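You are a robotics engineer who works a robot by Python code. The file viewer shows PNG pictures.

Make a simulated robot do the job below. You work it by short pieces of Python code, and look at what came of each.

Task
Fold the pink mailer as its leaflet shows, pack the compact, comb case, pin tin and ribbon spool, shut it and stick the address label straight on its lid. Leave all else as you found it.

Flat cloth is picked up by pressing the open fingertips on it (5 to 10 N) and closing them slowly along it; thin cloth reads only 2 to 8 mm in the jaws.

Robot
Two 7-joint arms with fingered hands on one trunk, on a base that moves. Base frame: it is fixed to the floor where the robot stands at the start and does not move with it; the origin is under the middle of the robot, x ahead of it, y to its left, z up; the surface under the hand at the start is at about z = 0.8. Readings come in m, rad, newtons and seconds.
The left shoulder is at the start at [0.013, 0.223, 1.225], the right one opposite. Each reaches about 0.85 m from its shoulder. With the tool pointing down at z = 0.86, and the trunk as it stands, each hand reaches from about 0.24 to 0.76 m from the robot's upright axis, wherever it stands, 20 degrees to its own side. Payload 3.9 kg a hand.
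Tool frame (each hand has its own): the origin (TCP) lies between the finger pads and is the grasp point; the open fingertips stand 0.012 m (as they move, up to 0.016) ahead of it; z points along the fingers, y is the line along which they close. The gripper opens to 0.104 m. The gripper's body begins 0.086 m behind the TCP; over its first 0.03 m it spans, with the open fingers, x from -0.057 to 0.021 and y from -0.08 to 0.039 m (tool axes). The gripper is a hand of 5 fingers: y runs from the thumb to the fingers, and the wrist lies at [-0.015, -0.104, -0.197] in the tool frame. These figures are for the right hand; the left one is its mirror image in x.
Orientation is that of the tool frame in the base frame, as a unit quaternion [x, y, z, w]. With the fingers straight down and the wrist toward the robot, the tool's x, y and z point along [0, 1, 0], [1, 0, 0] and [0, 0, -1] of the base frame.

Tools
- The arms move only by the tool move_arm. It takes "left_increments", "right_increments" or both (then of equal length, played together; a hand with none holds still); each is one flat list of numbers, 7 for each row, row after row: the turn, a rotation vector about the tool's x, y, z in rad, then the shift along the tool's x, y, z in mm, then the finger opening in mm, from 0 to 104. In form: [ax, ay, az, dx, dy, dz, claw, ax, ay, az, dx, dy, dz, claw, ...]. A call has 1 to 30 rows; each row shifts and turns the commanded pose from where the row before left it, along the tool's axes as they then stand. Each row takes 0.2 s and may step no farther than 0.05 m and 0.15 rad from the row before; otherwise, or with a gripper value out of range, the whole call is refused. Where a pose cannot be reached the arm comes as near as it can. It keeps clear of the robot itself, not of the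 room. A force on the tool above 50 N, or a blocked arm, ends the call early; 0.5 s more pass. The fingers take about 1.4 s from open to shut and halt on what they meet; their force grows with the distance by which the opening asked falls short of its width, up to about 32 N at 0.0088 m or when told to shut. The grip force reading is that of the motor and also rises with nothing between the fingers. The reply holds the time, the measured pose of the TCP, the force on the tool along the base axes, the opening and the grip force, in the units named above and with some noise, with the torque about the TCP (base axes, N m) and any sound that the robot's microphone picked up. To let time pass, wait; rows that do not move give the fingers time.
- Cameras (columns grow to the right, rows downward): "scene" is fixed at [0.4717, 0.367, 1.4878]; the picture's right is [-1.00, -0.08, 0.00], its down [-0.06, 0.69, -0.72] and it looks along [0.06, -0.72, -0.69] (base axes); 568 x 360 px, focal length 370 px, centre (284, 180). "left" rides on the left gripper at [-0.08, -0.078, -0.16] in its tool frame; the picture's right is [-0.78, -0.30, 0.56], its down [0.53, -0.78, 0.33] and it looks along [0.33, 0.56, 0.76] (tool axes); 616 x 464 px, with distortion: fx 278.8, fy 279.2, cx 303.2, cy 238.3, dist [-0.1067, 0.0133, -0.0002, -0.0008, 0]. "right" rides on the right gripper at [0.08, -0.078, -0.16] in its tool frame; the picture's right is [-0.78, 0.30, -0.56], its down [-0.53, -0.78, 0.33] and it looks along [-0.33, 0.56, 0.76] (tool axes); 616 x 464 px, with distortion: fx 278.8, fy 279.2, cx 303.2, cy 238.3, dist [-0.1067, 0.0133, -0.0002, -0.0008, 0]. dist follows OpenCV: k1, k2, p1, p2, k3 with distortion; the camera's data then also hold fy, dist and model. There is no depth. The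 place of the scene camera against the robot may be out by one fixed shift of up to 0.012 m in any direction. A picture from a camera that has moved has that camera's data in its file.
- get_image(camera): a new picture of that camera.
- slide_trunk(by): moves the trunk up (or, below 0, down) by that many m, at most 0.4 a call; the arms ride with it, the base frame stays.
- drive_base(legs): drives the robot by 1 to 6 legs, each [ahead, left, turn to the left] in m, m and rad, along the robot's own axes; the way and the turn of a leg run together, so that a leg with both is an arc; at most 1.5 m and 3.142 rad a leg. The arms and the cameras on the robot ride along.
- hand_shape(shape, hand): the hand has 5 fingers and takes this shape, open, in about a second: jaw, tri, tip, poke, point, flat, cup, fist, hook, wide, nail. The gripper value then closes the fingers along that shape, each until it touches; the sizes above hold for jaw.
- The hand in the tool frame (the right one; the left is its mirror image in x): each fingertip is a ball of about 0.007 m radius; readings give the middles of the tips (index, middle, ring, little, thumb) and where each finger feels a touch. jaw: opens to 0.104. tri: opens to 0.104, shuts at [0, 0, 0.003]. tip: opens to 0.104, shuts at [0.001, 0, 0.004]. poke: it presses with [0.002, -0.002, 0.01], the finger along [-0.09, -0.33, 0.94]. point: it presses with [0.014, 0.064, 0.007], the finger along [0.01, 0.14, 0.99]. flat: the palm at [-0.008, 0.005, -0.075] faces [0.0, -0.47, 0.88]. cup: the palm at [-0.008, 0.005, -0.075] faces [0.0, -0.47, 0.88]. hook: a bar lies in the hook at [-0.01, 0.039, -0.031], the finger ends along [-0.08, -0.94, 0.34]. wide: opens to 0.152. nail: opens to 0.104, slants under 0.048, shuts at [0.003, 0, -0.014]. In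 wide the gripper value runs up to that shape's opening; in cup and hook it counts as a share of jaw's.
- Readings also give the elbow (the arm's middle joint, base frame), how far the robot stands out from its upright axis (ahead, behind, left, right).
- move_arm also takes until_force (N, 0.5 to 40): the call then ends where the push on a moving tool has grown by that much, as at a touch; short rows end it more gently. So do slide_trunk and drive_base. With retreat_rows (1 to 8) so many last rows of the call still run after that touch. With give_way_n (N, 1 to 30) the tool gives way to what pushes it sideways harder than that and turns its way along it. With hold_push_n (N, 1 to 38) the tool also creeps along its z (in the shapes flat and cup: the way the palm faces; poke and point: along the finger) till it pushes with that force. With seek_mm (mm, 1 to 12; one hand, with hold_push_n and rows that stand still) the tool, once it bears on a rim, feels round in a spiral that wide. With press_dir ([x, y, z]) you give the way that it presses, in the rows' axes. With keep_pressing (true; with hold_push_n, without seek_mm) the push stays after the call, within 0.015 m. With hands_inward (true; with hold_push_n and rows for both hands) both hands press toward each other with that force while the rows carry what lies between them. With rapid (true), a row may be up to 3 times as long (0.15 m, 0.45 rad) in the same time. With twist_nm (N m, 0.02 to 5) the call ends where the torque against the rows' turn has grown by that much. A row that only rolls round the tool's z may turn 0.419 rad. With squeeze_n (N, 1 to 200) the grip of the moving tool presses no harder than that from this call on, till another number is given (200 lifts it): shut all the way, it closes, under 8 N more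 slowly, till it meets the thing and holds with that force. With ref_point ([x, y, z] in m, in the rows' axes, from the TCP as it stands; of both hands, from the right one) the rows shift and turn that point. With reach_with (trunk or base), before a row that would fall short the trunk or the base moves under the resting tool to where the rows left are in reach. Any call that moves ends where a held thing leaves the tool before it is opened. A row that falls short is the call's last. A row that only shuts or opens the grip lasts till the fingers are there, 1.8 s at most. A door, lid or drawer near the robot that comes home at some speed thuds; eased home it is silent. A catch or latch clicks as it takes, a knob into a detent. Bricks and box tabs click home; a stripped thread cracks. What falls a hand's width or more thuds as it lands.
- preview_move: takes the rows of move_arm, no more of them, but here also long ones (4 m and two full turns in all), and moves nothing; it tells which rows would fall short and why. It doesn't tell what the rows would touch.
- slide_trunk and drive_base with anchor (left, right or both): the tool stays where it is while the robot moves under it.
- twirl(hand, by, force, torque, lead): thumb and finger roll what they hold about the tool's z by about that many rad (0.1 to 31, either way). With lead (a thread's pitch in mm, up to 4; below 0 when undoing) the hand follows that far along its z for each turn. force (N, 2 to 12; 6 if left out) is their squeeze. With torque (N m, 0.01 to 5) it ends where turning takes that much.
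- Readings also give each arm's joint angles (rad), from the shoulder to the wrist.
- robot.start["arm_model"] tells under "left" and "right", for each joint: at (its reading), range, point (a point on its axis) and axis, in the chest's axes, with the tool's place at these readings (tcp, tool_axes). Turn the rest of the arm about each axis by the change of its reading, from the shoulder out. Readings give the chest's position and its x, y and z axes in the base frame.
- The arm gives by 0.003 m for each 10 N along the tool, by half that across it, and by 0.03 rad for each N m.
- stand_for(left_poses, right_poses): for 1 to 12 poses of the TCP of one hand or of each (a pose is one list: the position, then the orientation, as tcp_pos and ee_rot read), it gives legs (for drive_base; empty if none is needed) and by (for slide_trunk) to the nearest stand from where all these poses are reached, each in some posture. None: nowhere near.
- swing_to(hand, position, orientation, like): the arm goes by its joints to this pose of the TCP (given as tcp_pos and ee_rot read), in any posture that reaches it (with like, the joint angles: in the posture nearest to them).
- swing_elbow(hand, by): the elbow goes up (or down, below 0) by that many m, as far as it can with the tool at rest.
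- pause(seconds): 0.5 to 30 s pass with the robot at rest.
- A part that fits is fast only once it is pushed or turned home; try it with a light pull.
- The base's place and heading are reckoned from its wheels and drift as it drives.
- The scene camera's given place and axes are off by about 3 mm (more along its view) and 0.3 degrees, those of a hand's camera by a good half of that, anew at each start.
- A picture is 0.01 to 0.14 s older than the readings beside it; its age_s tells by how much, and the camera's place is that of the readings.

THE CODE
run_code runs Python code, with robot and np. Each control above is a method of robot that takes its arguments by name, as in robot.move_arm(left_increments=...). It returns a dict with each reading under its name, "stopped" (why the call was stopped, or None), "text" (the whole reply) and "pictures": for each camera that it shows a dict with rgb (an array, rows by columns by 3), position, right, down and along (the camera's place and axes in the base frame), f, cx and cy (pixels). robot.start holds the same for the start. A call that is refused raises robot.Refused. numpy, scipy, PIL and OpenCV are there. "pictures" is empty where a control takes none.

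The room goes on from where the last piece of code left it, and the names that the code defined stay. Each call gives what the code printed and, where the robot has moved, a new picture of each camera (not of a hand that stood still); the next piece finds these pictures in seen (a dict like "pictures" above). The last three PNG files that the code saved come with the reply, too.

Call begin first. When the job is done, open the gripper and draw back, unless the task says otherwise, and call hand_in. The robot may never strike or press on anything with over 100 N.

Request:
begin()

```text
The code runs in /workdir/runs/start0.
time_s: 0.0
left_tcp_pos: [0.4999, -0.06, 1.043]
left_ee_rot: [0.707, 0.708, 0.0, -0.002]
left_wrist_force: [0.1, 0.5, -0.1]
left_wrist_torque: [0.02, -0.01, 0.01]
left_finger_gap: 0.1037
left_gripper_force: 0.0
left_shape: jaw
left_fingertips: [[-0.006, 0.0581, 0.0033], [0.0111, 0.0589, 0.0038], [0.0279, 0.0595, 0.0002], [0.0426, 0.0569, -0.019], [-0.0002, -0.0589, 0.002]]
left_joint angles: [1.567, 0.155, -1.501, 1.611, 0.918, -1.553, 1.438]
left_elbow: [0.3406, 0.2542, 1.2242]
right_tcp_pos: [0.3726, -0.4839, 1.0947]
right_ee_rot: [0.706, 0.708, 0.0, 0.0]
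right_wrist_force: [-1.1, 0.2, 0.8]
right_wrist_torque: [-0.01, -0.02, 0.0]
right_finger_gap: 0.1038
right_gripper_force: 0.1
right_shape: jaw
right_fingertips: [[0.0052, 0.058, 0.0034], [-0.0114, 0.059, 0.0035], [-0.0273, 0.0587, 0.0002], [-0.0433, 0.0575, -0.0191], [-0.0006, -0.0588, 0.0025]]
right_joint angles: [0.072, 1.136, 0.567, 1.981, 1.215, -1.656, 0.154]
right_elbow: [0.037, -0.5263, 1.0985]
trunk travel left (down, up): [-0.339, 0.052]
robot x, y, heading: [0.0047, 0.0028, -0.002]
stands out: [0.576, 0.342, 0.307, 0.594]
chest position: [-0.0258, -0.0022, 1.2257]
chest axes: [[0.9999, 0.0, -0.0119], [0.0, 1.0, 0.0023], [0.0119, -0.0023, 0.9999]]
at 0 s; pictures: scene, right, left
```

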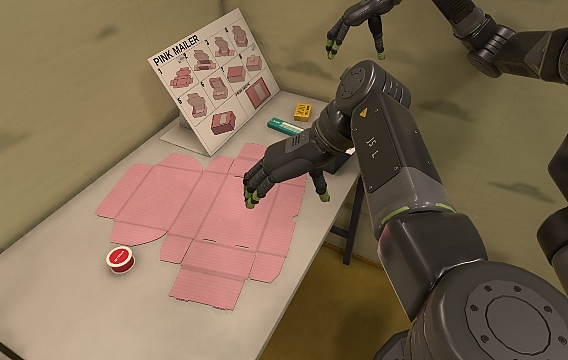

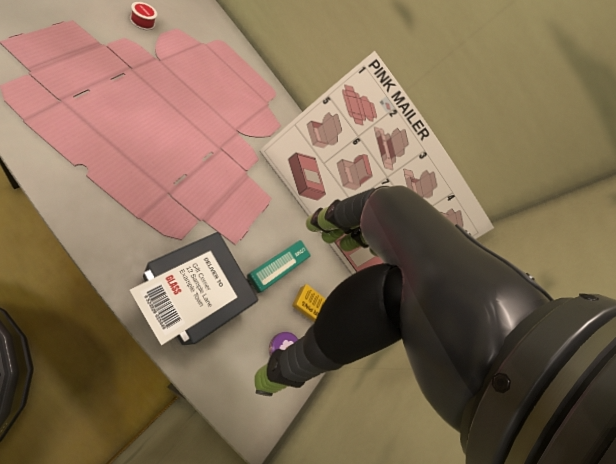

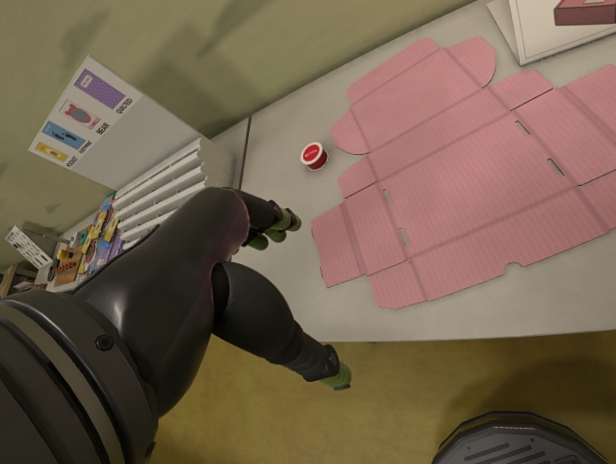

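```python
import cv2, os
from PIL import Image
print(robot.start.keys())
print(robot.start['arm_model'])
P=robot.start['pictures']
for k,v in P.items():
    print(k,{a:(b if a!='rgb' else b.shape) for a,b in v.items()})
def up(img,box,s,name):
    x0,y0,x1,y1=box
    im=Image.fromarray(img[y0:y1,x0:x1]).resize((int((x1-x0)*s),int((y1-y0)*s)),Image.LANCZOS)
    im.save(name)
up(P['scene']['rgb'],(130,0,330,170),5,'a.png')
up(P['right']['rgb'],(250,40,510,300),4,'b.png')
up(P['scene']['rgb'],(80,120,380,330),4,'c.png')
print(os.listdir('.'))
```

```text
dict_keys(['stopped', 'text', 'time_s', 'left_tcp_pos', 'left_ee_rot', 'left_wrist_force', 'left_wrist_torque', 'left_finger_gap', 'left_gripper_force', 'left_shape', 'left_fingertips', 'left_joint angles', 'left_elbow', 'right_tcp_pos', 'right_ee_rot', 'right_wrist_force', 'right_wrist_torque', 'right_finger_gap', 'right_gripper_force', 'right_shape', 'right_fingertips', 'right_joint angles', 'right_elbow', 'trunk travel left (down, up)', 'robot x, y, heading', 'stands out', 'chest position', 'chest axes', 'pictures', 'arm_model'])
{'left': {'at': [1.56713, 0.15586, -1.50168, 1.61094, 0.91822, -1.55404, 1.43833], 'range': [[-1.15192, 2.96706], [-0.40143, 2.56563], [-2.56563, 2.56563], [0.03491, 2.51327], [-2.86234, 2.86234], [-2.00713, 2.00713], [-3.00197, 3.00197]], 'point': [[0.039, 0.1564, 0.0003], [0.0391, 0.2259, 0.0001], [0.1361, 0.2411, -0.0002], [0.3658, 0.257, 0.0004], [0.3968, 0.1634, 0.0073], [0.4205, -0.0403, 0.0219], [0.4541, -0.0404, -0.0217]], 'axis': [[0.0, -1.0, 0.0023], [0.003, 0.0023, 1.0], [-0.9879, -0.1552, 0.0033], [0.0078, -0.0705, -0.9975], [-0.1153, 0.9908, -0.0709], [-0.7845, -0.1346, -0.6053], [-0.6111, 0.0025, 0.7915]], 'slides': [False, False, False, False, False, False, False], 'tcp': [0.5273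, -0.0559, -0.1741], 'tool_axes': [[-0.0005, 1.0, -0.0036], [0.9999, 0.0006, 0.0117], [0.0117, -0.0036, -0.9999]]}, 'right': {'at': [0.07156, 1.13551, 0.56706, 1.98008, 1.2144, -1.65649, 0.15341], 'range': [[-1.15192, 2.96706], [-0.40143, 2.56563], [-2.56563, 2.56563], [0.03491, 2.51327], [-2.86234, 2.86234], [-2.00713, 2.00713], [-3.00197, 3.00197]], 'point': [[0.039, -0.1507, 0.001], [0.039, -0.2202, 0.0011], [0.042, -0.3094, -0.04], [0.0651, -0.5221, -0.1251], [0.1425, -0.5256, -0.0637], [0.2921, -0.4938, 0.0738], [0.3257, -0.494, 0.0303]], 'axis': [[0.0, -1.0, 0.0023], [-0.9974, -0.0001, -0.0722], [0.0304, -0.9077, -0.4186], [-0.591, -0.354, 0.7248], [0.7274, 0.1546, 0.6686], [0.1207, -0.9879, 0.0971], [0.6108, -0.0032, -0.7918]], 'slides': [False, False, False, False, False, False, False], 'tcp': [0.3987, -0.4796, -0.1223], 'tool_axes': [[0.0003, 1.0, -0.0038], [0.9999, -0.0003, 0.0113], [0.0113, -0.0038, -0.9999]]}}
scene {'position': array([0.4717, 0.367 , 1.4878]), 'right': array([-0.9966, -0.0824,  0.    ]), 'down': array([-0.057 ,  0.6889, -0.7226]), 'along': array([ 0.0596, -0.7201, -0.6913]), 'f': 370.4, 'cx': 284.0, 'cy': 180.0, 'age_s': 0.125, 'rgb': (360, 568, 3)}
right {'position': array([ 0.2951, -0.4049,  1.2562]), 'right': array([ 0.2955, -0.7762,  0.557 ]), 'down': array([-0.7783, -0.5336, -0.3308]), 'along': array([ 0.554 , -0.3358, -0.7618]), 'f': 278.8, 'cx': 303.2, 'cy': 238.3, 'fy': 279.2, 'dist': array([-0.1067,  0.0133, -0.0002, -0.0008,  0.    ]), 'model': 'radial', 'age_s': 0.109, 'rgb': (464, 616, 3)}
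left {'position': array([ 0.4233, -0.1422,  1.204 ]), 'right': array([-0.2976, -0.7753, -0.557 ]), 'down': array([-0.7776,  0.5354, -0.3298]), 'along': array([ 0.5539,  0.335 , -0.7622]), 'f': 278.8, 'cx': 303.2, 'cy': 238.3, 'fy': 279.2, 'dist': array([-0.1067,  0.0133, -0.0002, -0.0008,  0.    ]), 'model': 'radial', 'age_s': 0.103, 'rgb': (464, 616, 3)}
['now.json', '.link', '.new', 'a.png', '.mark', 'c.png', '.shown', 'printed.txt', 'pics', 'b.png']
at 0 s; pictures: a.png, b.png, c.png
```

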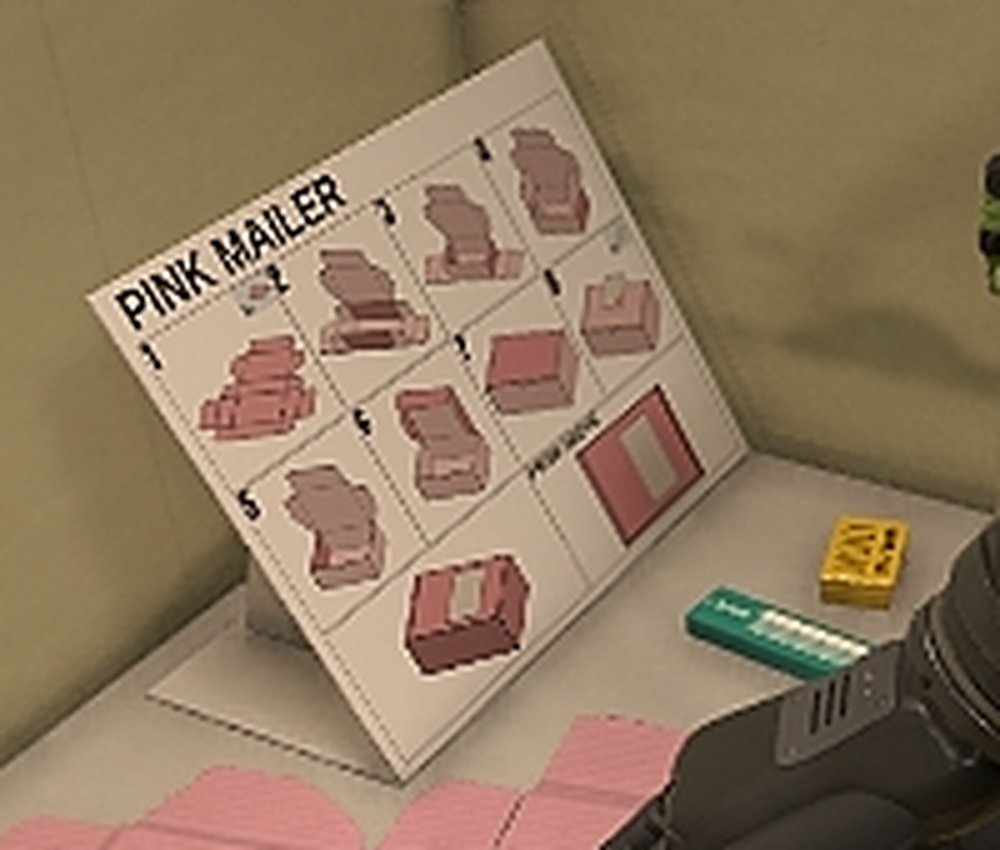

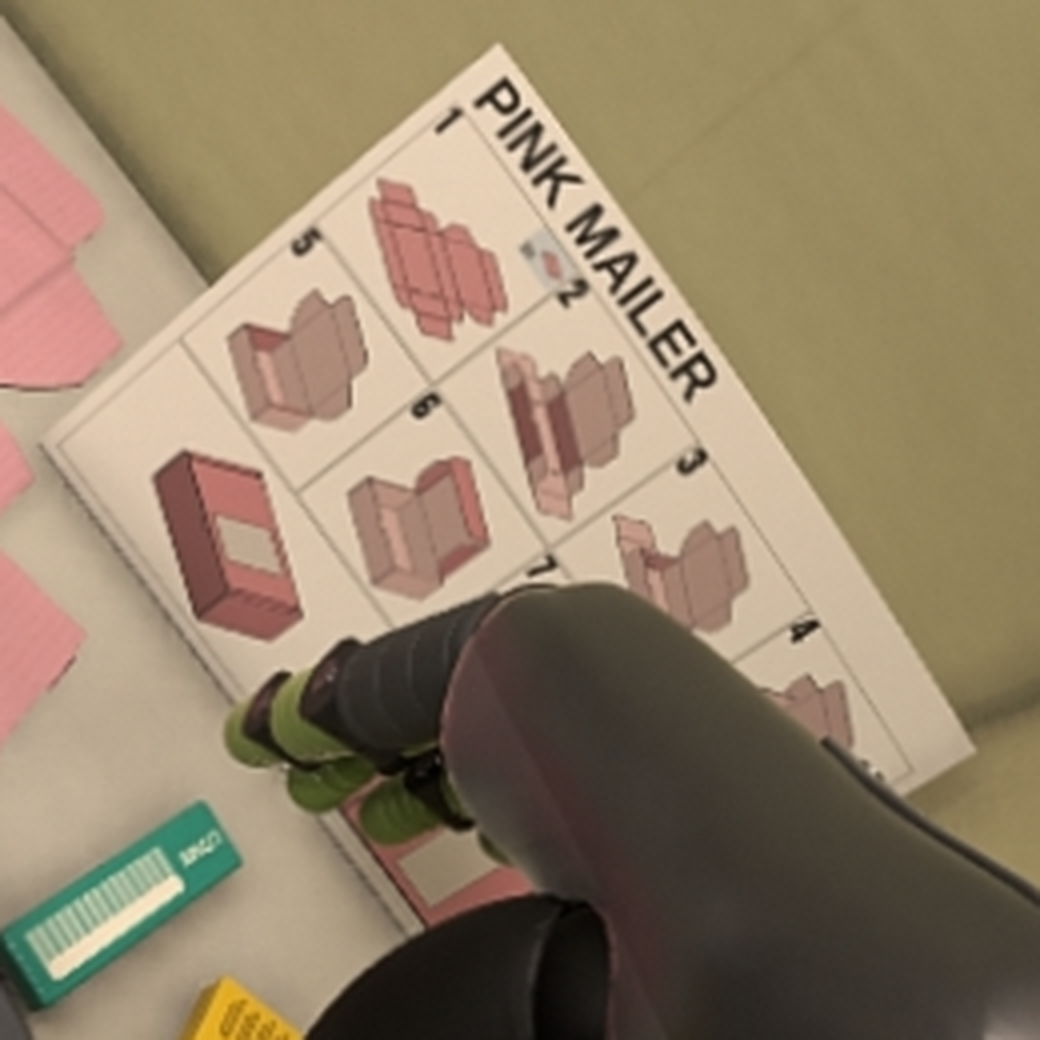

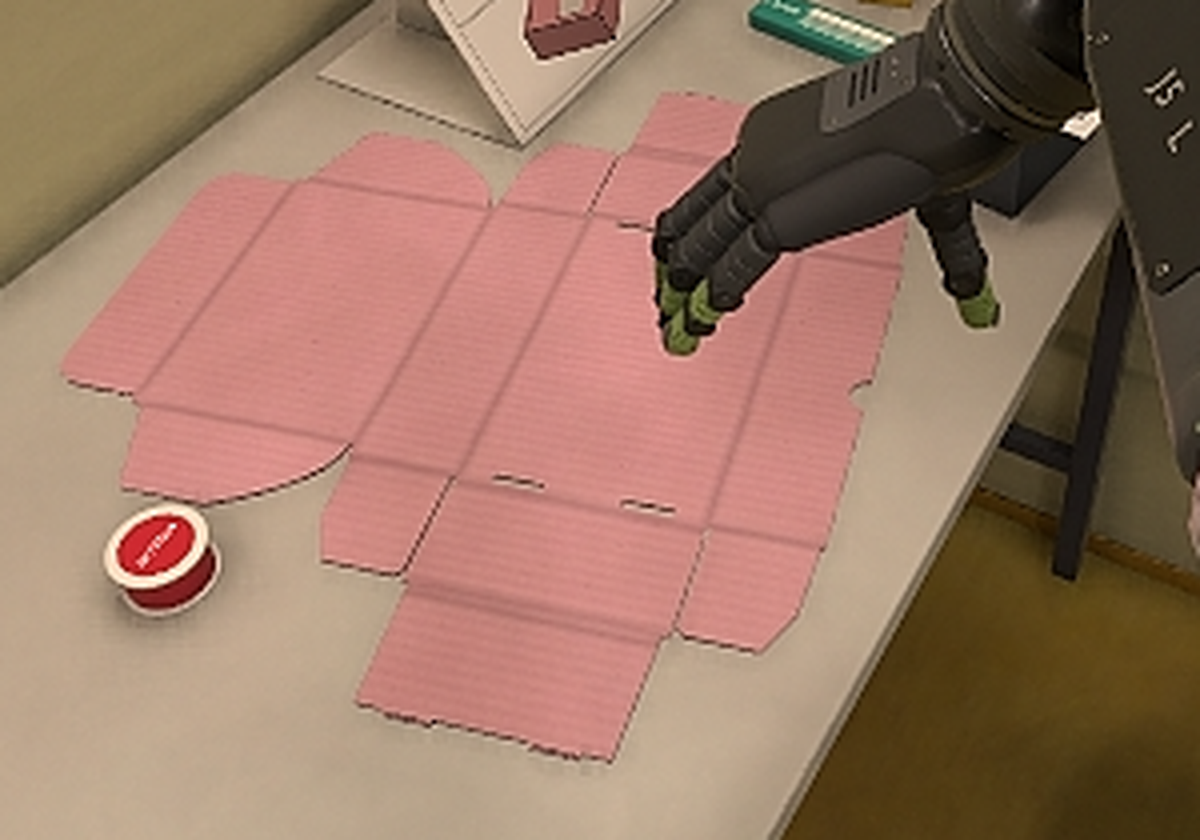

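```python
lib = r'''
import numpy as np, cv2
from PIL import Image, ImageDraw
from scipy.spatial.transform import Rotation as Rot
np.set_printoptions(precision=4,suppress=True,linewidth=170)
A=lambda *a: np.array(a[0] if len(a)==1 else a,dtype=float)
def unit(v): v=A(v); return v/np.linalg.norm(v)
def KD(c):
    K=np.array([[c['f'],0,c['cx']],[0,c.get('fy',c['f']),c['cy']],[0,0,1.]])
    D=np.array(c.get('dist',np.zeros(5)),float); return K,D
def CR(c): return np.stack([c['right'],c['down'],c['along']],1)
def ray(c,uv):
    K,D=KD(c)
    p=cv2.undistortPointsIter(np.array([[uv]],float),K,D,None,None,(3,50,1e-9))[0,0]
    return unit(CR(c)@A(p[0],p[1],1))
def onz(c,uv,z):
    d=ray(c,uv); o=A(c['position']); return o+d*(z-o[2])/d[2]
def onplane(c,uv,p0,n):
    d=ray(c,uv); o=A(c['position']); return o+d*((A(p0)-o)@A(n))/(d@A(n))
def proj(c,P):
    P=np.atleast_2d(A(P)); K,D=KD(c); Q=(P-A(c['position']))@CR(c)
    uv=cv2.projectPoints(Q.reshape(-1,1,3),np.zeros(3),np.zeros(3),K,D)[0][:,0]
    bad=(Q[:,2]<0.01)|(np.hypot(Q[:,0],Q[:,1])>2.0*Q[:,2])
    uv[bad]=-1e4
    return uv
def tri(obs):
    M=np.zeros((3,3)); b=np.zeros(3); rs=[]
    for c,uv in obs:
        d=ray(c,uv); o=A(c['position']); Pm=np.eye(3)-np.outer(d,d); M+=Pm; b+=Pm@o; rs.append((Pm,o))
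    p=np.linalg.solve(M,b)
    return p,[round(float(np.linalg.norm(Pm@(p-o))),4) for Pm,o in rs]
def up(img,box,s,name):
    if isinstance(img,dict): img=img['rgb']
    x0,y0,x1,y1=box
    Image.fromarray(img[y0:y1,x0:x1]).resize((int((x1-x0)*s),int((y1-y0)*s)),Image.LANCZOS).save(name)
def warp(c,o,eu,ev,w,h,res):
    us=(np.arange(int(w/res)))*res; vs=(np.arange(int(h/res)))*res
    U,V=np.meshgrid(us,vs); Pw=A(o)+U[...,None]*A(eu)+V[...,None]*A(ev)
    Q=(Pw-A(c['position']))@CR(c); K,D=KD(c)
    zz=np.maximum(Q[...,2],1e-3); x=Q[...,0]/zz; y=Q[...,1]/zz; r2=x*x+y*y
    k=1+D[0]*r2+D[1]*r2*r2
    xd=x*k+2*D[2]*x*y+D[3]*(r2+2*x*x); yd=y*k+D[2]*(r2+2*y*y)+2*D[3]*x*y
    mx=(K[0,0]*xd+K[0,2]).astype(np.float32); my=(K[1,1]*yd+K[1,2]).astype(np.float32)
    mx[(r2>4)|(Q[...,2]<0.01)]=-100
    return cv2.remap(c['rgb'],mx,my,cv2.INTER_CUBIC)
def top(c,z,xr,yr,res=0.0005,name=None,grid=0.05):
    # top view: picture up = +x, picture left = +y
    im=warp(c,(xr[1],yr[1],z),(0,-1,0),(-1,0,0),yr[1]-yr[0],xr[1]-xr[0],res)
    I=Image.fromarray(im); d=ImageDraw.Draw(I)
    if grid:
        for x in np.arange(np.ceil(xr[0]/grid-1e-6)*grid,xr[1]+1e-9,grid):
            v=(xr[1]-x)/res; d.text((2,v),'%.2f'%x,fill=(255,255,0))
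            for y in np.arange(np.ceil(yr[0]/grid-1e-6)*grid,yr[1]+1e-9,grid):
                u=(yr[1]-y)/res; d.line((u-3,v,u+3,v),fill=(0,0,255)); d.line((u,v-3,u,v+3),fill=(0,0,255))
        for y in np.arange(np.ceil(yr[0]/grid-1e-6)*grid,yr[1]+1e-9,grid):
            d.text(((yr[1]-y)/res,2),'%.2f'%y,fill=(255,255,0))
    if name: I.save(name)
    return I
'''
open('lib1.py','w').write(lib); exec(lib)
S=robot.start['pictures']
# spool top centre, slots
print(tri([(S['scene'],(119.7,256.3)),(S['right'],(144,12)),(S['left'],(312,153.5))]))
print(tri([(S['scene'],(209.5,241)),(S['right'],(118,76)),(S['left'],(387,196))]))
print(tri([(S['scene'],(242,246.5)),(S['right'],(81,93)),(S['left'],(403,236))]))
print('leaflet',tri([(S['scene'],(147,59.5)),(S['right'],(374.5,51))]),tri([(S['scene'],(238.5,8)),(S['right'],(493.5,227.5))]),tri([(S['scene'],(210.5,156)),(S['right'],(259.5,150.5)),(S['left'],(521,65))]))
top(S['left'],0.8,(0.3,0.9),(-0.5,0.3),0.0008,'a.png')
top(S['right'],0.8,(0.25,0.9),(-0.8,0.1),0.0008,'b.png')
top(S['scene'],0.8,(0.25,0.9),(-0.8,0.3),0.001,'c.png')
```

```text
(array([ 0.8606, -0.0617,  0.8242]), [0.0017, 0.0019, 0.0012])
(array([ 0.6877, -0.1348,  0.8022]), [0.004, 0.0032, 0.001])
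(array([ 0.6097, -0.1228,  0.8039]), [0.0027, 0.0017, 0.0018])
leaflet (array([ 0.8897, -0.4874,  1.0651]), [0.0036, 0.0036]) (array([ 0.7224, -0.8711,  1.0657]), [0.0053, 0.0053]) (array([ 0.7513, -0.4291,  0.803 ]), [0.0021, 0.0028, 0.002])
at 0 s; pictures: a.png, b.png, c.png
```

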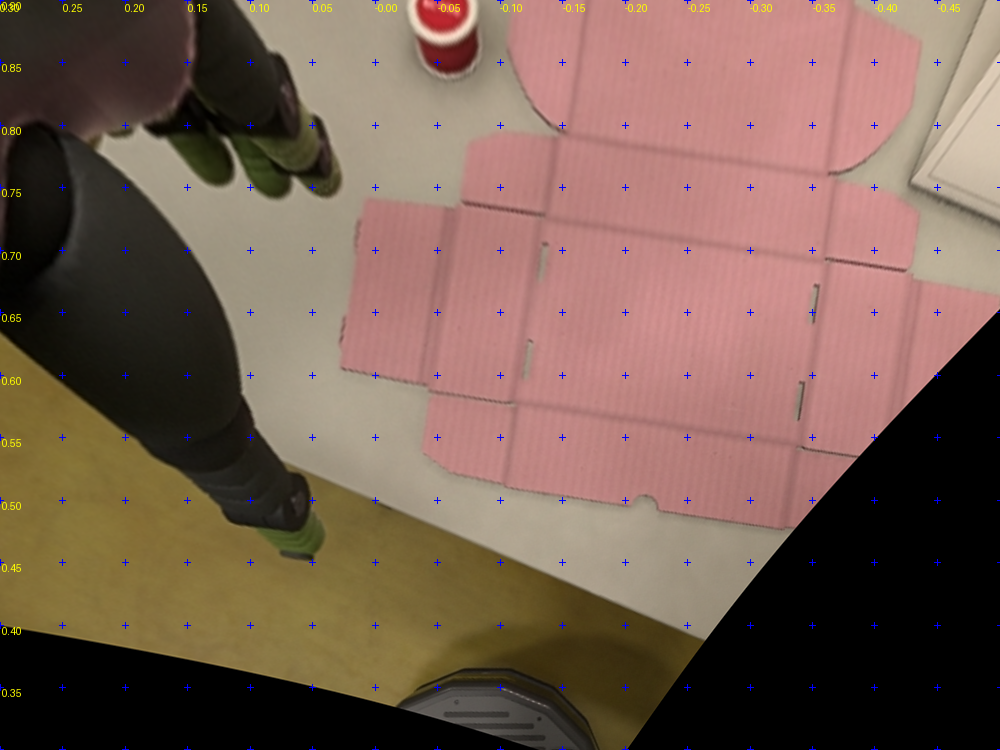

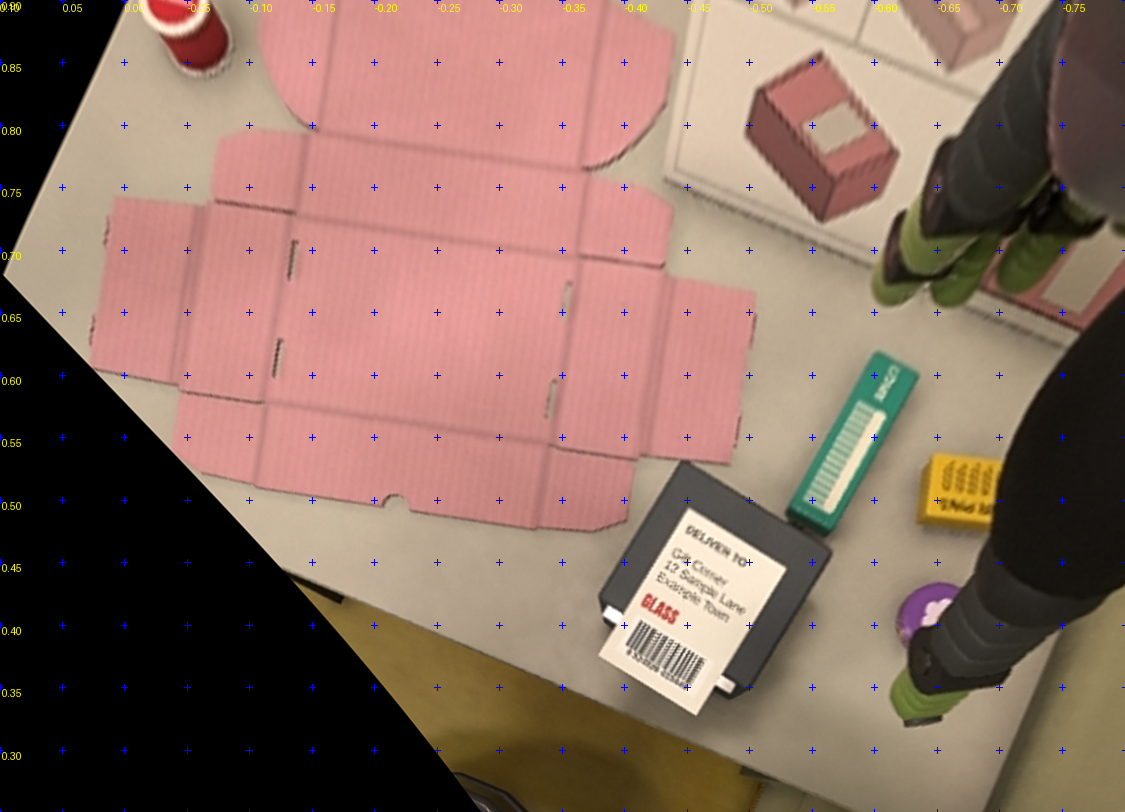

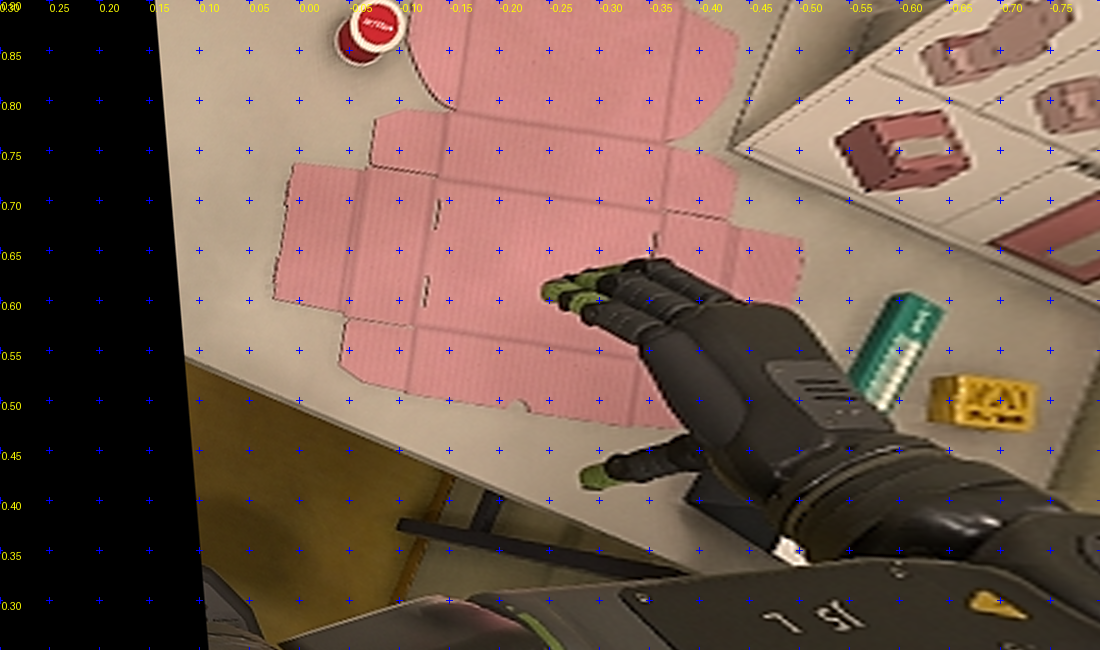

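```python
for uv in [(326,247),(380,267)]: print('floor/wall',onz(S['scene'],uv,0))
for uv in [(275,90),(330,103),(0,252),(100,172),(256,359),(360,175)]: print('table',onz(S['scene'],uv,0.8))
for uv in [(262,463),(330,380),(0,163)]: print('tableR',onz(S['right'],uv,0.8))
lib2 = r'''
LAST={'r':robot.start}
CMD={}
GAP={'left':104.,'right':104.}
def note(r):
    LAST['r']=r; return r
def pose(h,r=None):
    r=r or LAST['r']; return A(r[h+'_tcp_pos']),Rot.from_quat(r[h+'_ee_rot']).as_matrix()
def tips(h,r=None):
    r=r or LAST['r']; p,R=pose(h,r); return p+A(r[h+'_fingertips'])@R.T
def Rz(a): return Rot.from_euler('z',a,degrees=True).as_matrix()
def Rx(a): return Rot.from_euler('x',a,degrees=True).as_matrix()
def Ry(a): return Rot.from_euler('y',a,degrees=True).as_matrix()
def Rax(ax,a): return Rot.from_rotvec(unit(ax)*np.radians(a)).as_matrix()
RD=np.array([[0,1,0],[1,0,0],[0,0,-1.]])
def quat(R): return Rot.from_matrix(R).as_quat().tolist()
def rowsfor(p,R,g,way,step=0.03,astep=0.12):
    # way: list of (p,R,g) ; returns rows for each segment count
    rows=[]
    for w in way:
        p1,R1,g1=w[:3]; p1=A(p1)
        rv=Rot.from_matrix(R.T@R1).as_rotvec()
        n=w[3] if len(w)>3 else max(1,int(np.ceil(max(np.linalg.norm(p1-p)/step,np.linalg.norm(rv)/astep)-1e-9)))
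        d=(p1-p)/n; dR=Rot.from_rotvec(rv/n).as_matrix()
        for i in range(n):
            rows.append(list(rv/n)+list(R.T@d*1000)+[float(g1)]); R=R@dR
        p=p1; R=R1; g=g1
    return rows
def flat(rows): return [float(x) for r in rows for x in r]
def brief(r,hs=('left','right')):
    s='t=%.1f stop=%s'%(r['time_s'],r['stopped'])
    for h in hs:
        s+='\n  %s p=%s F=%s T=%s gap=%.1f gf=%.1f el=%s'%(h[0],A(r[h+'_tcp_pos']),A(r[h+'_wrist_force']),A(r[h+'_wrist_torque']),r[h+'_finger_gap']*1000,r[h+'_gripper_force'],A(r[h+'_elbow']).round(2))
    print(s)
'''
open('lib2.py','w').write(lib2); exec(lib2)
print(robot.start['text'])
print([m for m in dir(robot) if not m.startswith('_')])
```

```text
floor/wall [ 0.3564 -0.7277  0.    ]
floor/wall [ 0.1052 -0.6346  0.    ]
table [ 0.602  -0.8139  0.8   ]
table [ 0.4052 -0.7434  0.8   ]
table [ 1.1437 -0.0655  0.8   ]
table [ 1.0376 -0.3395  0.8   ]
table [0.5427 0.1152 0.8   ]
table [ 0.3263 -0.3862  0.8   ]
tableR [ 0.2267 -0.6761  0.8   ]
tableR [ 0.3865 -0.7638  0.8   ]
tableR [ 0.4373 -0.1328  0.8   ]
time_s: 0.0
left_tcp_pos: [0.4999, -0.06, 1.043]
left_ee_rot: [0.707, 0.708, 0.0, -0.002]
left_wrist_force: [0.1, 0.5, -0.1]
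left_wrist_torque: [0.02, -0.01, 0.01]
left_finger_gap: 0.1037
left_gripper_force: 0.0
left_shape: jaw
left_fingertips: [[-0.006, 0.0581, 0.0033], [0.0111, 0.0589, 0.0038], [0.0279, 0.0595, 0.0002], [0.0426, 0.0569, -0.019], [-0.0002, -0.0589, 0.002]]
left_joint angles: [1.567, 0.155, -1.501, 1.611, 0.918, -1.553, 1.438]
left_elbow: [0.3406, 0.2542, 1.2242]
right_tcp_pos: [0.3726, -0.4839, 1.0947]
right_ee_rot: [0.706, 0.708, 0.0, 0.0]
right_wrist_force: [-1.1, 0.2, 0.8]
right_wrist_torque: [-0.01, -0.02, 0.0]
right_finger_gap: 0.1038
right_gripper_force: 0.1
right_shape: jaw
right_fingertips: [[0.0052, 0.058, 0.0034], [-0.0114, 0.059, 0.0035], [-0.0273, 0.0587, 0.0002], [-0.0433, 0.0575, -0.0191], [-0.0006, -0.0588, 0.0025]]
right_joint angles: [0.072, 1.136, 0.567, 1.981, 1.215, -1.656, 0.154]
right_elbow: [0.037, -0.5263, 1.0985]
trunk travel left (down, up): [-0.339, 0.052]
robot x, y, heading: [0.0047, 0.0028, -0.002]
stands out: [0.576, 0.342, 0.307, 0.594]
chest position: [-0.0258, -0.0022, 1.2257]
chest axes: [[0.9999, 0.0, -0.0119], [0.0, 1.0, 0.0023], [0.0119, -0.0023, 0.9999]]
['Refused', 'start']
at 0 s; pictures: none, as the robot has not moved
```

```python
r=note(robot.swing_elbow(hand='right',by=-0.06)); brief(r); print(r['text'])
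TEX=A(0.922,-0.388,0); TEY=A(0.388,0.922,0)
print('elbow ey',A(r['right_elbow'])@TEY)
for uv in [(249,118),(240,190)]: print(onz(S['left'],uv,0.8), onz(S['left'],uv,0.8)@TEY)
```

```text
t=1.3 stop=None
  l p=[ 0.4996 -0.0604  1.043 ] F=[-0.1  0.3  0.9] T=[-0.02  0.    0.03] gap=103.7 gf=0.0 el=[0.34 0.25 1.22]
  r p=[ 0.3727 -0.484   1.0944] F=[ 0.  -0.5 -0.3] T=[-0.01  0.01 -0.01] gap=103.7 gf=0.1 el=[ 0.11 -0.48  1.04]
time_s: 1.3
left_tcp_pos: [0.4996, -0.0604, 1.043]
left_ee_rot: [0.707, 0.708, 0.0, -0.002]
left_wrist_force: [-0.1, 0.3, 0.9]
left_wrist_torque: [-0.02, 0.0, 0.03]
left_finger_gap: 0.1037
left_gripper_force: 0.0
left_shape: jaw
left_fingertips: [[-0.006, 0.0581, 0.0033], [0.0111, 0.0589, 0.0038], [0.0279, 0.0595, 0.0002], [0.0426, 0.0569, -0.019], [-0.0002, -0.0589, 0.002]]
left_joint angles: [1.569, 0.154, -1.501, 1.611, 0.92, -1.557, 1.438]
left_elbow: [0.3406, 0.2542, 1.2242]
right_tcp_pos: [0.3727, -0.484, 1.0944]
right_ee_rot: [0.706, 0.708, 0.0, -0.001]
right_wrist_force: [0.0, -0.5, -0.3]
right_wrist_torque: [-0.01, 0.01, -0.01]
right_finger_gap: 0.1037
right_gripper_force: 0.1
right_shape: jaw
right_fingertips: [[0.0052, 0.058, 0.0034], [-0.0114, 0.059, 0.0035], [-0.0273, 0.0587, 0.0002], [-0.0433, 0.0575, -0.0191], [-0.0006, -0.0588, 0.0025]]
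right_joint angles: [0.393, 0.85, 0.543, 1.979, 0.963, -1.976, -0.017]
right_elbow: [0.1054, -0.4751, 1.0389]
trunk travel left (down, up): [-0.339, 0.052]
robot x, y, heading: [0.0047, 0.0028, -0.002]
stands out: [0.576, 0.342, 0.307, 0.558]
chest position: [-0.0259, -0.0021, 1.2236]
chest axes: [[0.9999, 0.0001, -0.0122], [0.0, 1.0, 0.0022], [0.0122, -0.0022, 0.9999]]
elbow ey -0.39714700000000003
[1.1871 0.0598 0.8   ] 0.5157437474548333
[0.9533 0.1508 0.8   ] 0.5089546181137355
at 1 s; pictures: scene
```

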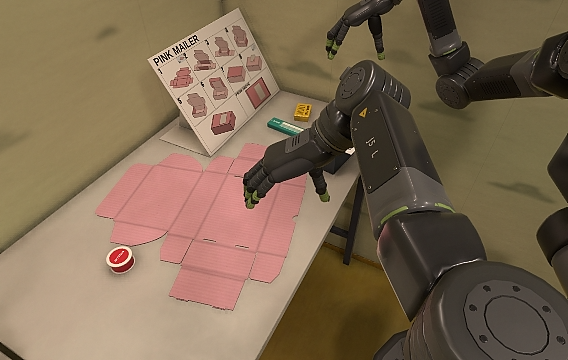

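```python
lib3 = r'''
AM=robot.start['arm_model']
def fk(h,q,cp=None,ca=None):
    m=AM[h]; R=np.eye(3); t=np.zeros(3); pts=[]; axs=[]
    for i in range(7):
        p=R@A(m['point'][i])+t; a=R@unit(m['axis'][i]); pts.append(p); axs.append(a)
        Ri=Rot.from_rotvec(a*(q[i]-m['at'][i])).as_matrix(); R=Ri@R; t=Ri@(t-p)+p
    tcp=R@A(m['tcp'])+t; Rt=R@A(m['tool_axes']).T
    cp=A(LAST['r']['chest position']) if cp is None else cp
    C=A(LAST['r']['chest axes']).T if ca is None else ca
    return C@tcp+cp, C@Rt, A(pts)@C.T+cp, A(axs)@C.T
from scipy.optimize import least_squares
def ik(h,p,R,q0,cp=None,ca=None,wq=0.01):
    rg=A(AM[h]['range']); q0=np.clip(A(q0),rg[:,0]+0.031,rg[:,1]-0.031)
    def f(q):
        a,b,_,_=fk(h,q,cp,ca)
        return np.r_[(a-p)*10,Rot.from_matrix(b@R.T).as_rotvec()*2,(q-q0)*wq]
    s=least_squares(f,q0,bounds=(rg[:,0]+0.03,rg[:,1]-0.03),max_nfev=60)
    return s.x,np.linalg.norm(s.fun[:3])/10,np.linalg.norm(s.fun[3:6])/2
def jq(h): return A(LAST['r'][h+'_joint angles'])
def mkrows(h,way,step,astep,start=None):
    p,R=start if start is not None else pose(h)
    W=[]; g=GAP[h]; Rp=R; pp=p
    for w in way:
        w=list(w)+[None]*(3-len(w))
        if w[0] is None: w[0]=pp
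        if w[1] is None: w[1]=Rp
        if w[2] is None: w[2]=g
        pp,Rp,g=w[:3]; W.append(w)
    return rowsfor(p,R,GAP[h],W,step,astep),W[-1]
def go(h,way,step=0.03,astep=0.12,quiet=False,start=None,**kw):
    rows,last=mkrows(h,way,step,astep,start)
    r=None
    for i in range(0,len(rows),30):
        r=note(robot.move_arm(**{h+'_increments':flat(rows[i:i+30])},**kw))
        GAP[h]=rows[min(i+29,len(rows)-1)][6]
        if r['stopped']: break
    CMD[h]=(A(last[0]),last[1])
    if not quiet:
        brief(r,(h,)); p,R=pose(h)
        print('    err mm',((p-A(last[0]))*1000).round(1),'deg %.1f'%np.degrees(Rot.from_matrix(R@last[1].T).magnitude()),'q',jq(h).round(2)); extra(r)
    return r
def extra(r):
    for l in r['text'].split('\n'):
        k=l.split(':')[0]
        if k not in robot.start and l.strip(): print('    >',l)
def prev(h,way,step=0.05,astep=0.15):
    rows,last=mkrows(h,way,step,astep)
    r=robot.preview_move(**{h+'_increments':flat(rows[:30])}); print(r['text']); return r
def img(c):
    r=robot.get_image(camera=c); return r['pictures'][c]
'''
open('lib3.py','w').write(lib3); exec(lib3)
for h in ('left','right'):
    p,R,pts,_=fk(h,jq(h)); print(h,p-pose(h)[0],np.degrees(Rot.from_matrix(R@pose(h)[1].T).magnitude())); print(pts)
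R1=Rz(-25)@Ry(-20)@RD
cam=A(0.53,-0.50,1.14); p1=cam-R1@A(0.08,-0.078,-0.16); print(p1,p1@TEY)
q,e,ea=ik('right',p1,R1,jq('right')); print(q,e,ea,fk('right',q)[2][3],fk('right',q)[2]@TEY)
prev('right',[(p1,R1,0)])
```

```text
left [-0.001   0.0024  0.0009] 0.20719989225330263
[[ 0.0131  0.1543  1.2238]
 [ 0.0132  0.2238  1.2237]
 [ 0.1102  0.2388  1.2225]
 [ 0.3399  0.2543  1.2207]
 [ 0.3708  0.1607  1.2272]
 [ 0.3943 -0.0431  1.2412]
 [ 0.4273 -0.043   1.1972]]
right [-0.0016  0.0026  0.0009] 0.22371957216835883
[[ 0.0131 -0.1528  1.2238]
 [ 0.0131 -0.2223  1.2237]
 [ 0.0373 -0.2961  1.1636]
 [ 0.1067 -0.4753  1.0366]
 [ 0.1647 -0.4932  1.1147]
 [ 0.2673 -0.4962  1.2928]
 [ 0.3003 -0.4963  1.2489]]
[ 0.6122 -0.6266  1.0163] -0.3401929115852259
[ 0.8118  0.6691  0.1887  1.0457  0.3862 -0.9961 -0.0695] 1.2472408191532345e-05 1.811053407552319e-05 [ 0.2096 -0.4284  1.0605] [-0.1358 -0.1999 -0.2346 -0.3137 -0.3298 -0.3489 -0.3507]
every row is in reach
right fingertips at the last pose, as now bent (base frame): [[0.663, -0.645, 1.036], [0.657, -0.661, 1.035], [0.649, -0.676, 1.039], [0.635, -0.686, 1.056], [0.561, -0.604, 0.997]]
at 1 s; pictures: scene
```

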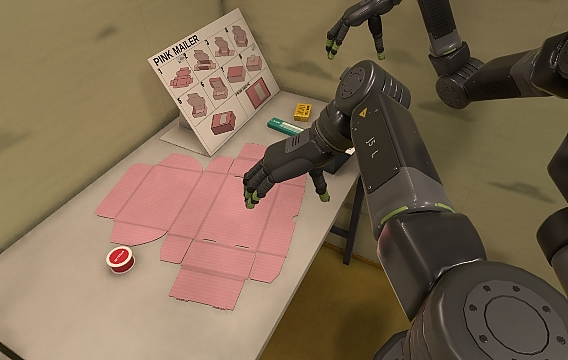

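```python
r=go('right',[(p1,R1,0)])
c=img('right'); V1=c
TL=A(0.8897,-0.4874,1.0651); TR=A(0.7224,-0.8711,1.0657); BL=A(0.7513,-0.4291,0.803)
eu=unit(TR-TL); ev=unit(BL-TL)
Image.fromarray(warp(c,TL-0.01*eu-0.01*ev,eu,ev,0.44,0.32,0.0003)).save('a.png')
```

```text
t=4.5 stop=None
  r p=[ 0.613  -0.6272  1.0194] F=[ 0.1  0.9 -0.1] T=[ 0.01 -0.03  0.01] gap=15.5 gf=0.1 el=[ 0.2  -0.44  1.07]
    err mm [ 0.8 -0.6  3.1] deg 0.3 q [ 0.79  0.73  0.09  1.07  0.45 -0.98  0.01]
    > right joints allow a turn about the tool's z of: [1.571, -0.873]
at 5 s; pictures: scene, right, a.png
```

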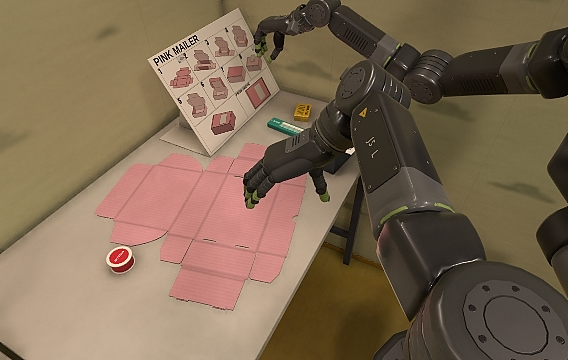

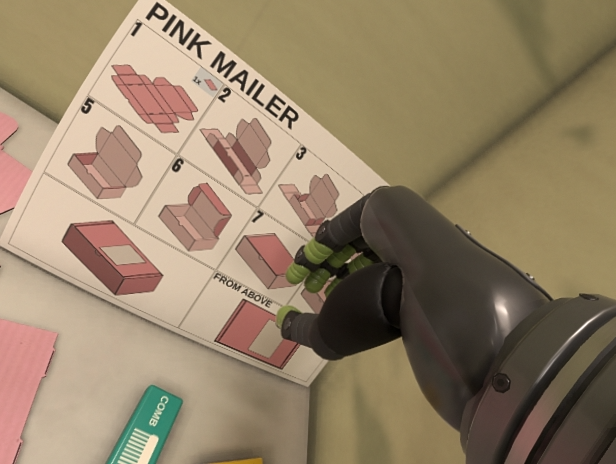

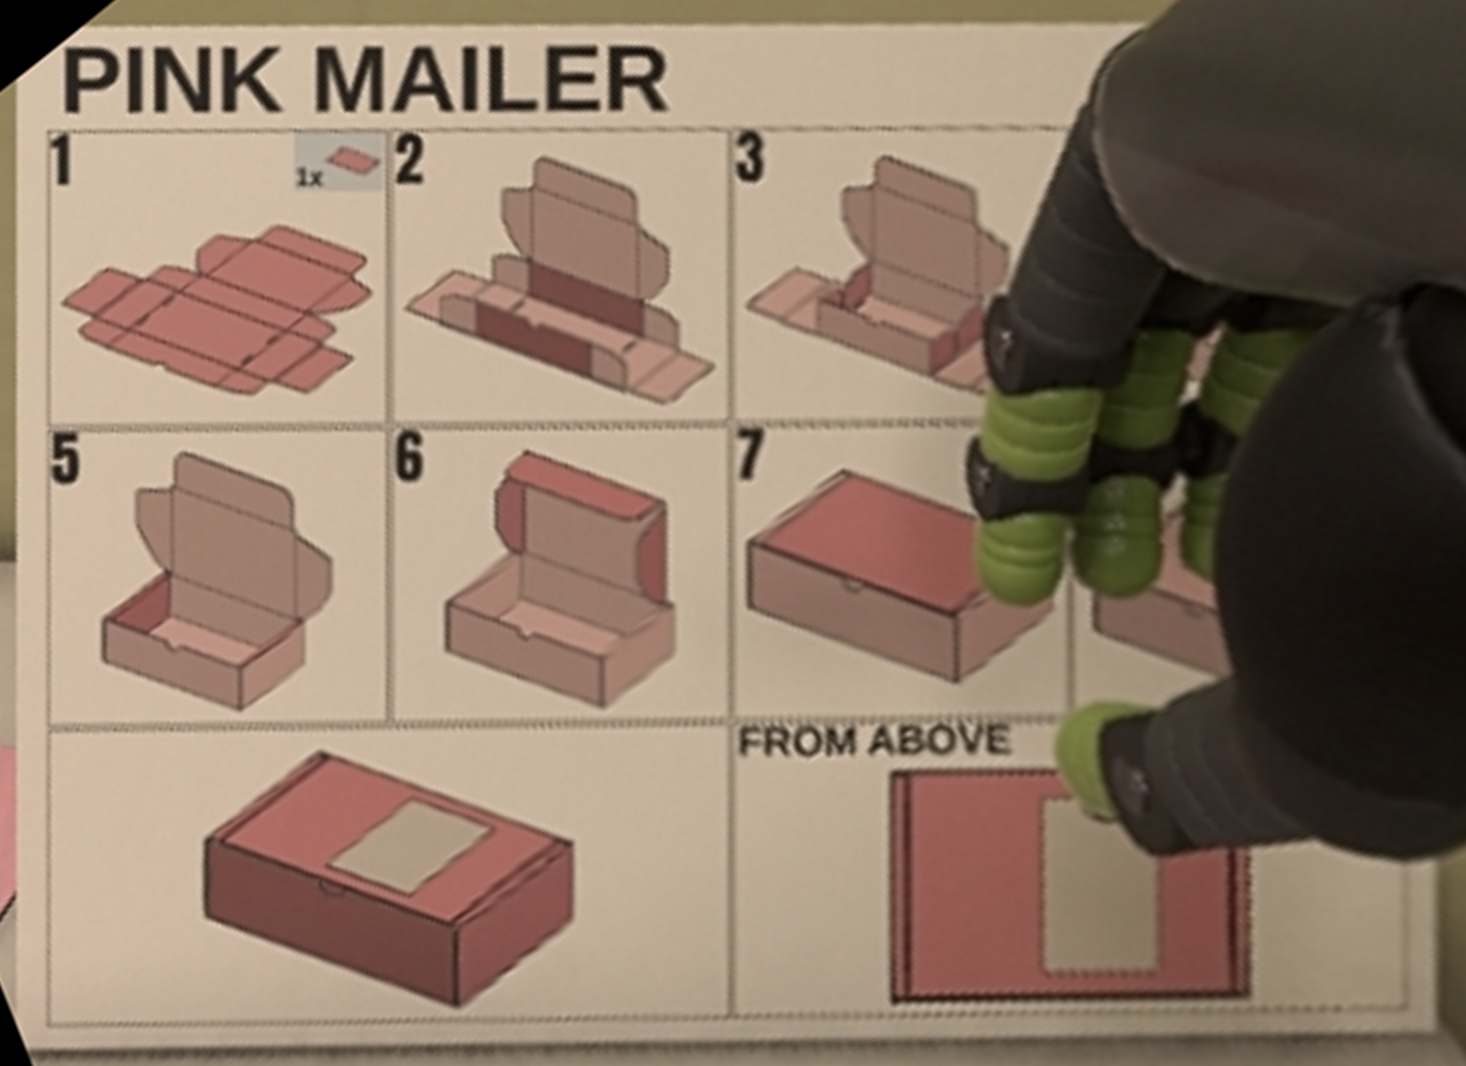

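```python
R2=Rz(-58)@Ry(-12)@RD
cam=A(0.52,-0.55,1.13); p2=cam-R2@A(0.08,-0.078,-0.16); print(p2,p2@TEY)
q,e,ea=ik('right',p2,R2,jq('right')); print(q,e,ea,fk('right',q)[2][3],fk('right',q)[2]@TEY)
r=go('right',[(p2,R2,0)])
c=img('right'); V2=c
Image.fromarray(warp(c,TL-0.01*eu-0.01*ev,eu,ev,0.44,0.32,0.0003)).save('a.png')
```

```text
[ 0.5102 -0.6853  0.9897] -0.4338895704494155
[ 0.6409  0.7414  0.202   1.2169  0.0329 -1.2875  0.5438] 3.0627654054417204e-06 2.7503483411879022e-05 [ 0.1708 -0.4475  1.0448] [-0.1362 -0.2003 -0.2449 -0.3463 -0.3584 -0.3637 -0.3876]
t=6.3 stop=None
  r p=[ 0.5072 -0.6858  0.9907] F=[ 0.6  0.4 -0.1] T=[ 0.01 -0.04 -0.01] gap=0.0 gf=31.5 el=[ 0.17 -0.45  1.04]
    err mm [-3.  -0.5  1. ] deg 0.5 q [ 0.64  0.75  0.2   1.24  0.04 -1.31  0.56]
    > right joints allow a turn about the tool's z of: [1.222, -1.396]
at 6 s; pictures: scene, right, a.png
```

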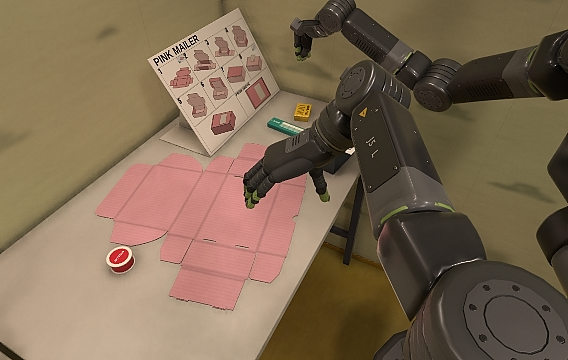

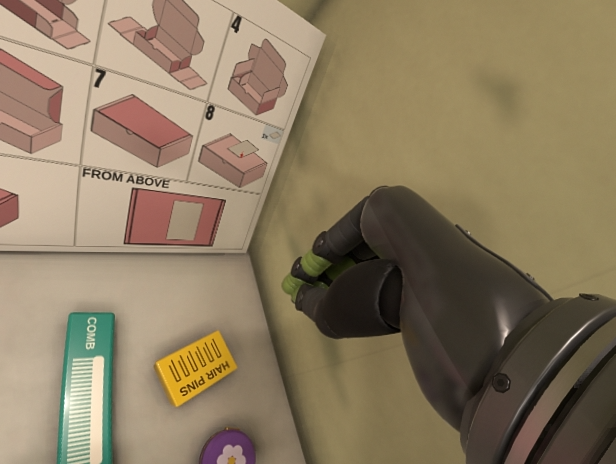

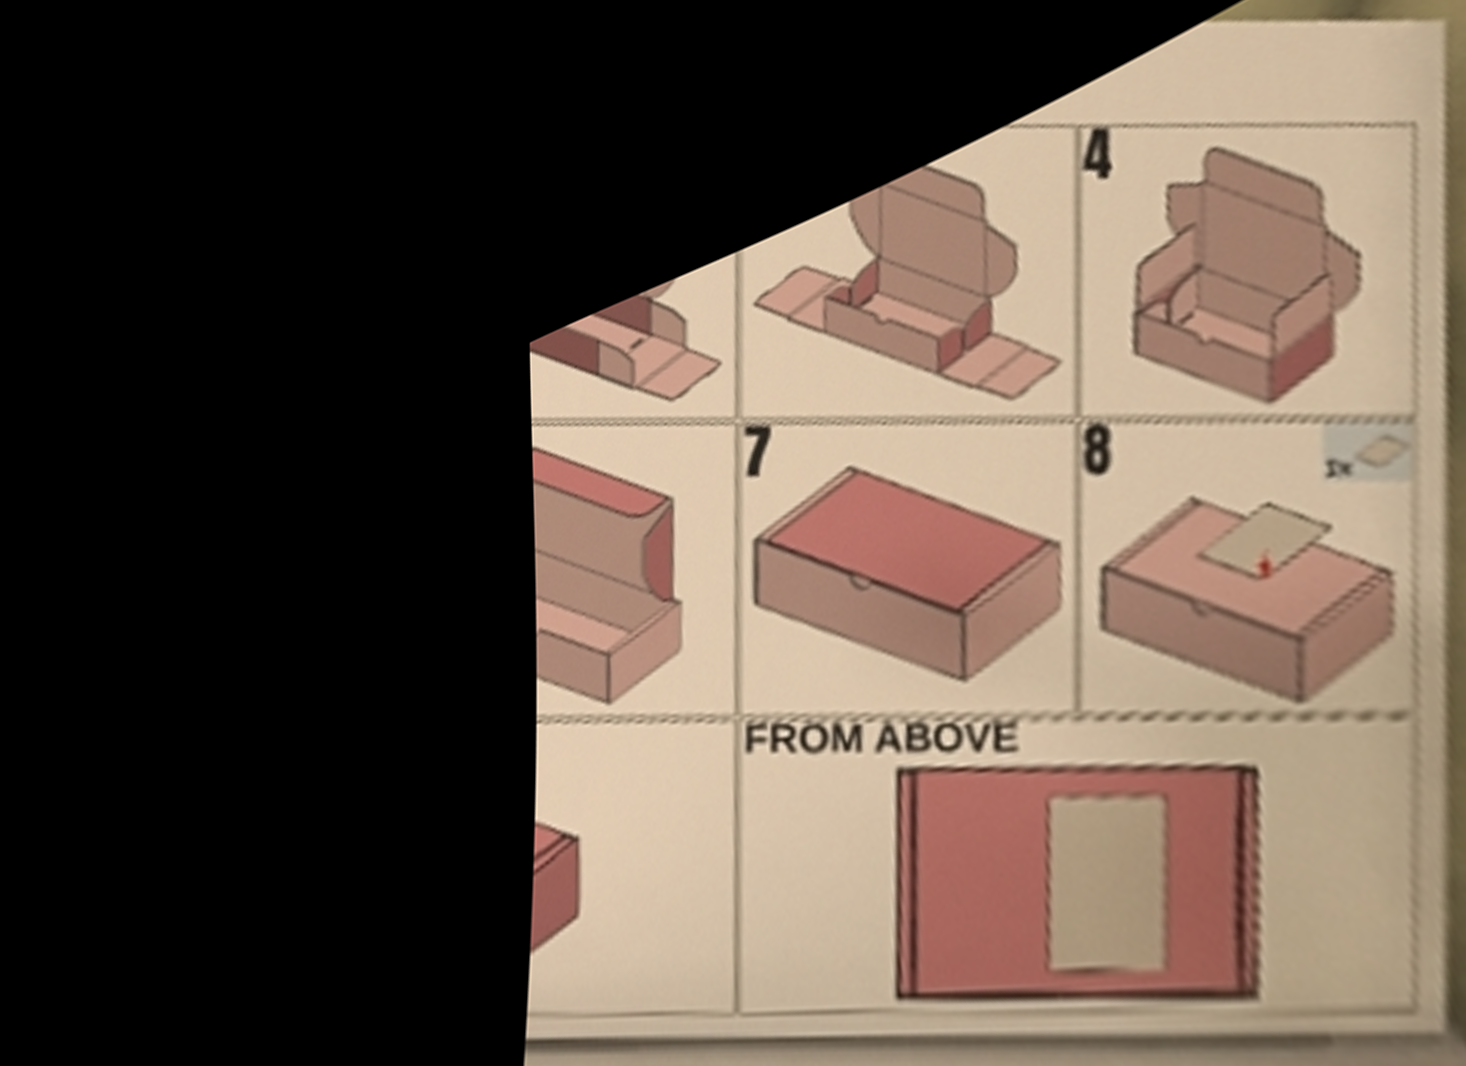

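```python
r=go('right',[(A(0.47,-0.60,1.0),Rz(-30)@RD,20)])
V3=img('right')
r=go('right',[(A(0.50,-0.44,1.0),Rz(-10)@RD,20)])
V4=img('right')
r=go('left',[(A(0.52,-0.12,1.0),Rz(-30)@RD,20)])
V5=img('left')
Image.fromarray(V3['rgb']).save('a.png')
top(V4,0.803,(0.42,1.05),(-0.55,0.1),0.0005,'b.png')
top(V5,0.803,(0.42,1.05),(-0.55,0.1),0.0005,'c.png')
```

```text
t=7.9 stop=None
  r p=[ 0.4686 -0.6006  0.9986] F=[ 0.2 -0.2  0.1] T=[-0.01 -0.01 -0.01] gap=20.2 gf=0.0 el=[ 0.13 -0.47  1.03]
    err mm [-1.4 -0.6 -1.4] deg 0.3 q [ 0.48  0.8   0.31  1.49  0.5  -1.55  0.15]
    > right joints allow a turn about the tool's z of: [2.094, -1.571]
t=9.7 stop=None
  r p=[ 0.5028 -0.438   0.9992] F=[ 0.3 -0.6  0.3] T=[-0.01 -0.01  0.  ] gap=20.2 gf=0.0 el=[ 0.16 -0.43  1.01]
    err mm [ 2.8  2.  -0.8] deg 0.3 q [ 0.52  0.66  0.12  1.74  0.57 -1.65  0.15]
    > right joints allow a turn about the tool's z of: [2.793, -2.094]
t=11.8 stop=None
  l p=[ 0.5195 -0.1191  1.0004] F=[ 0.1  0.2 -0.5] T=[0.03 0.   0.01] gap=21.6 gf=0.0 el=[0.34 0.23 1.19]
    err mm [-0.5  0.9  0.4] deg 0.4 q [ 1.48  0.1  -1.51  1.42  0.97 -1.16  0.89]
    > left joints allow a turn about the tool's z of: [1.571, -1.396]
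at 12 s; pictures: scene, right, left, a.png, b.png, c.png
```

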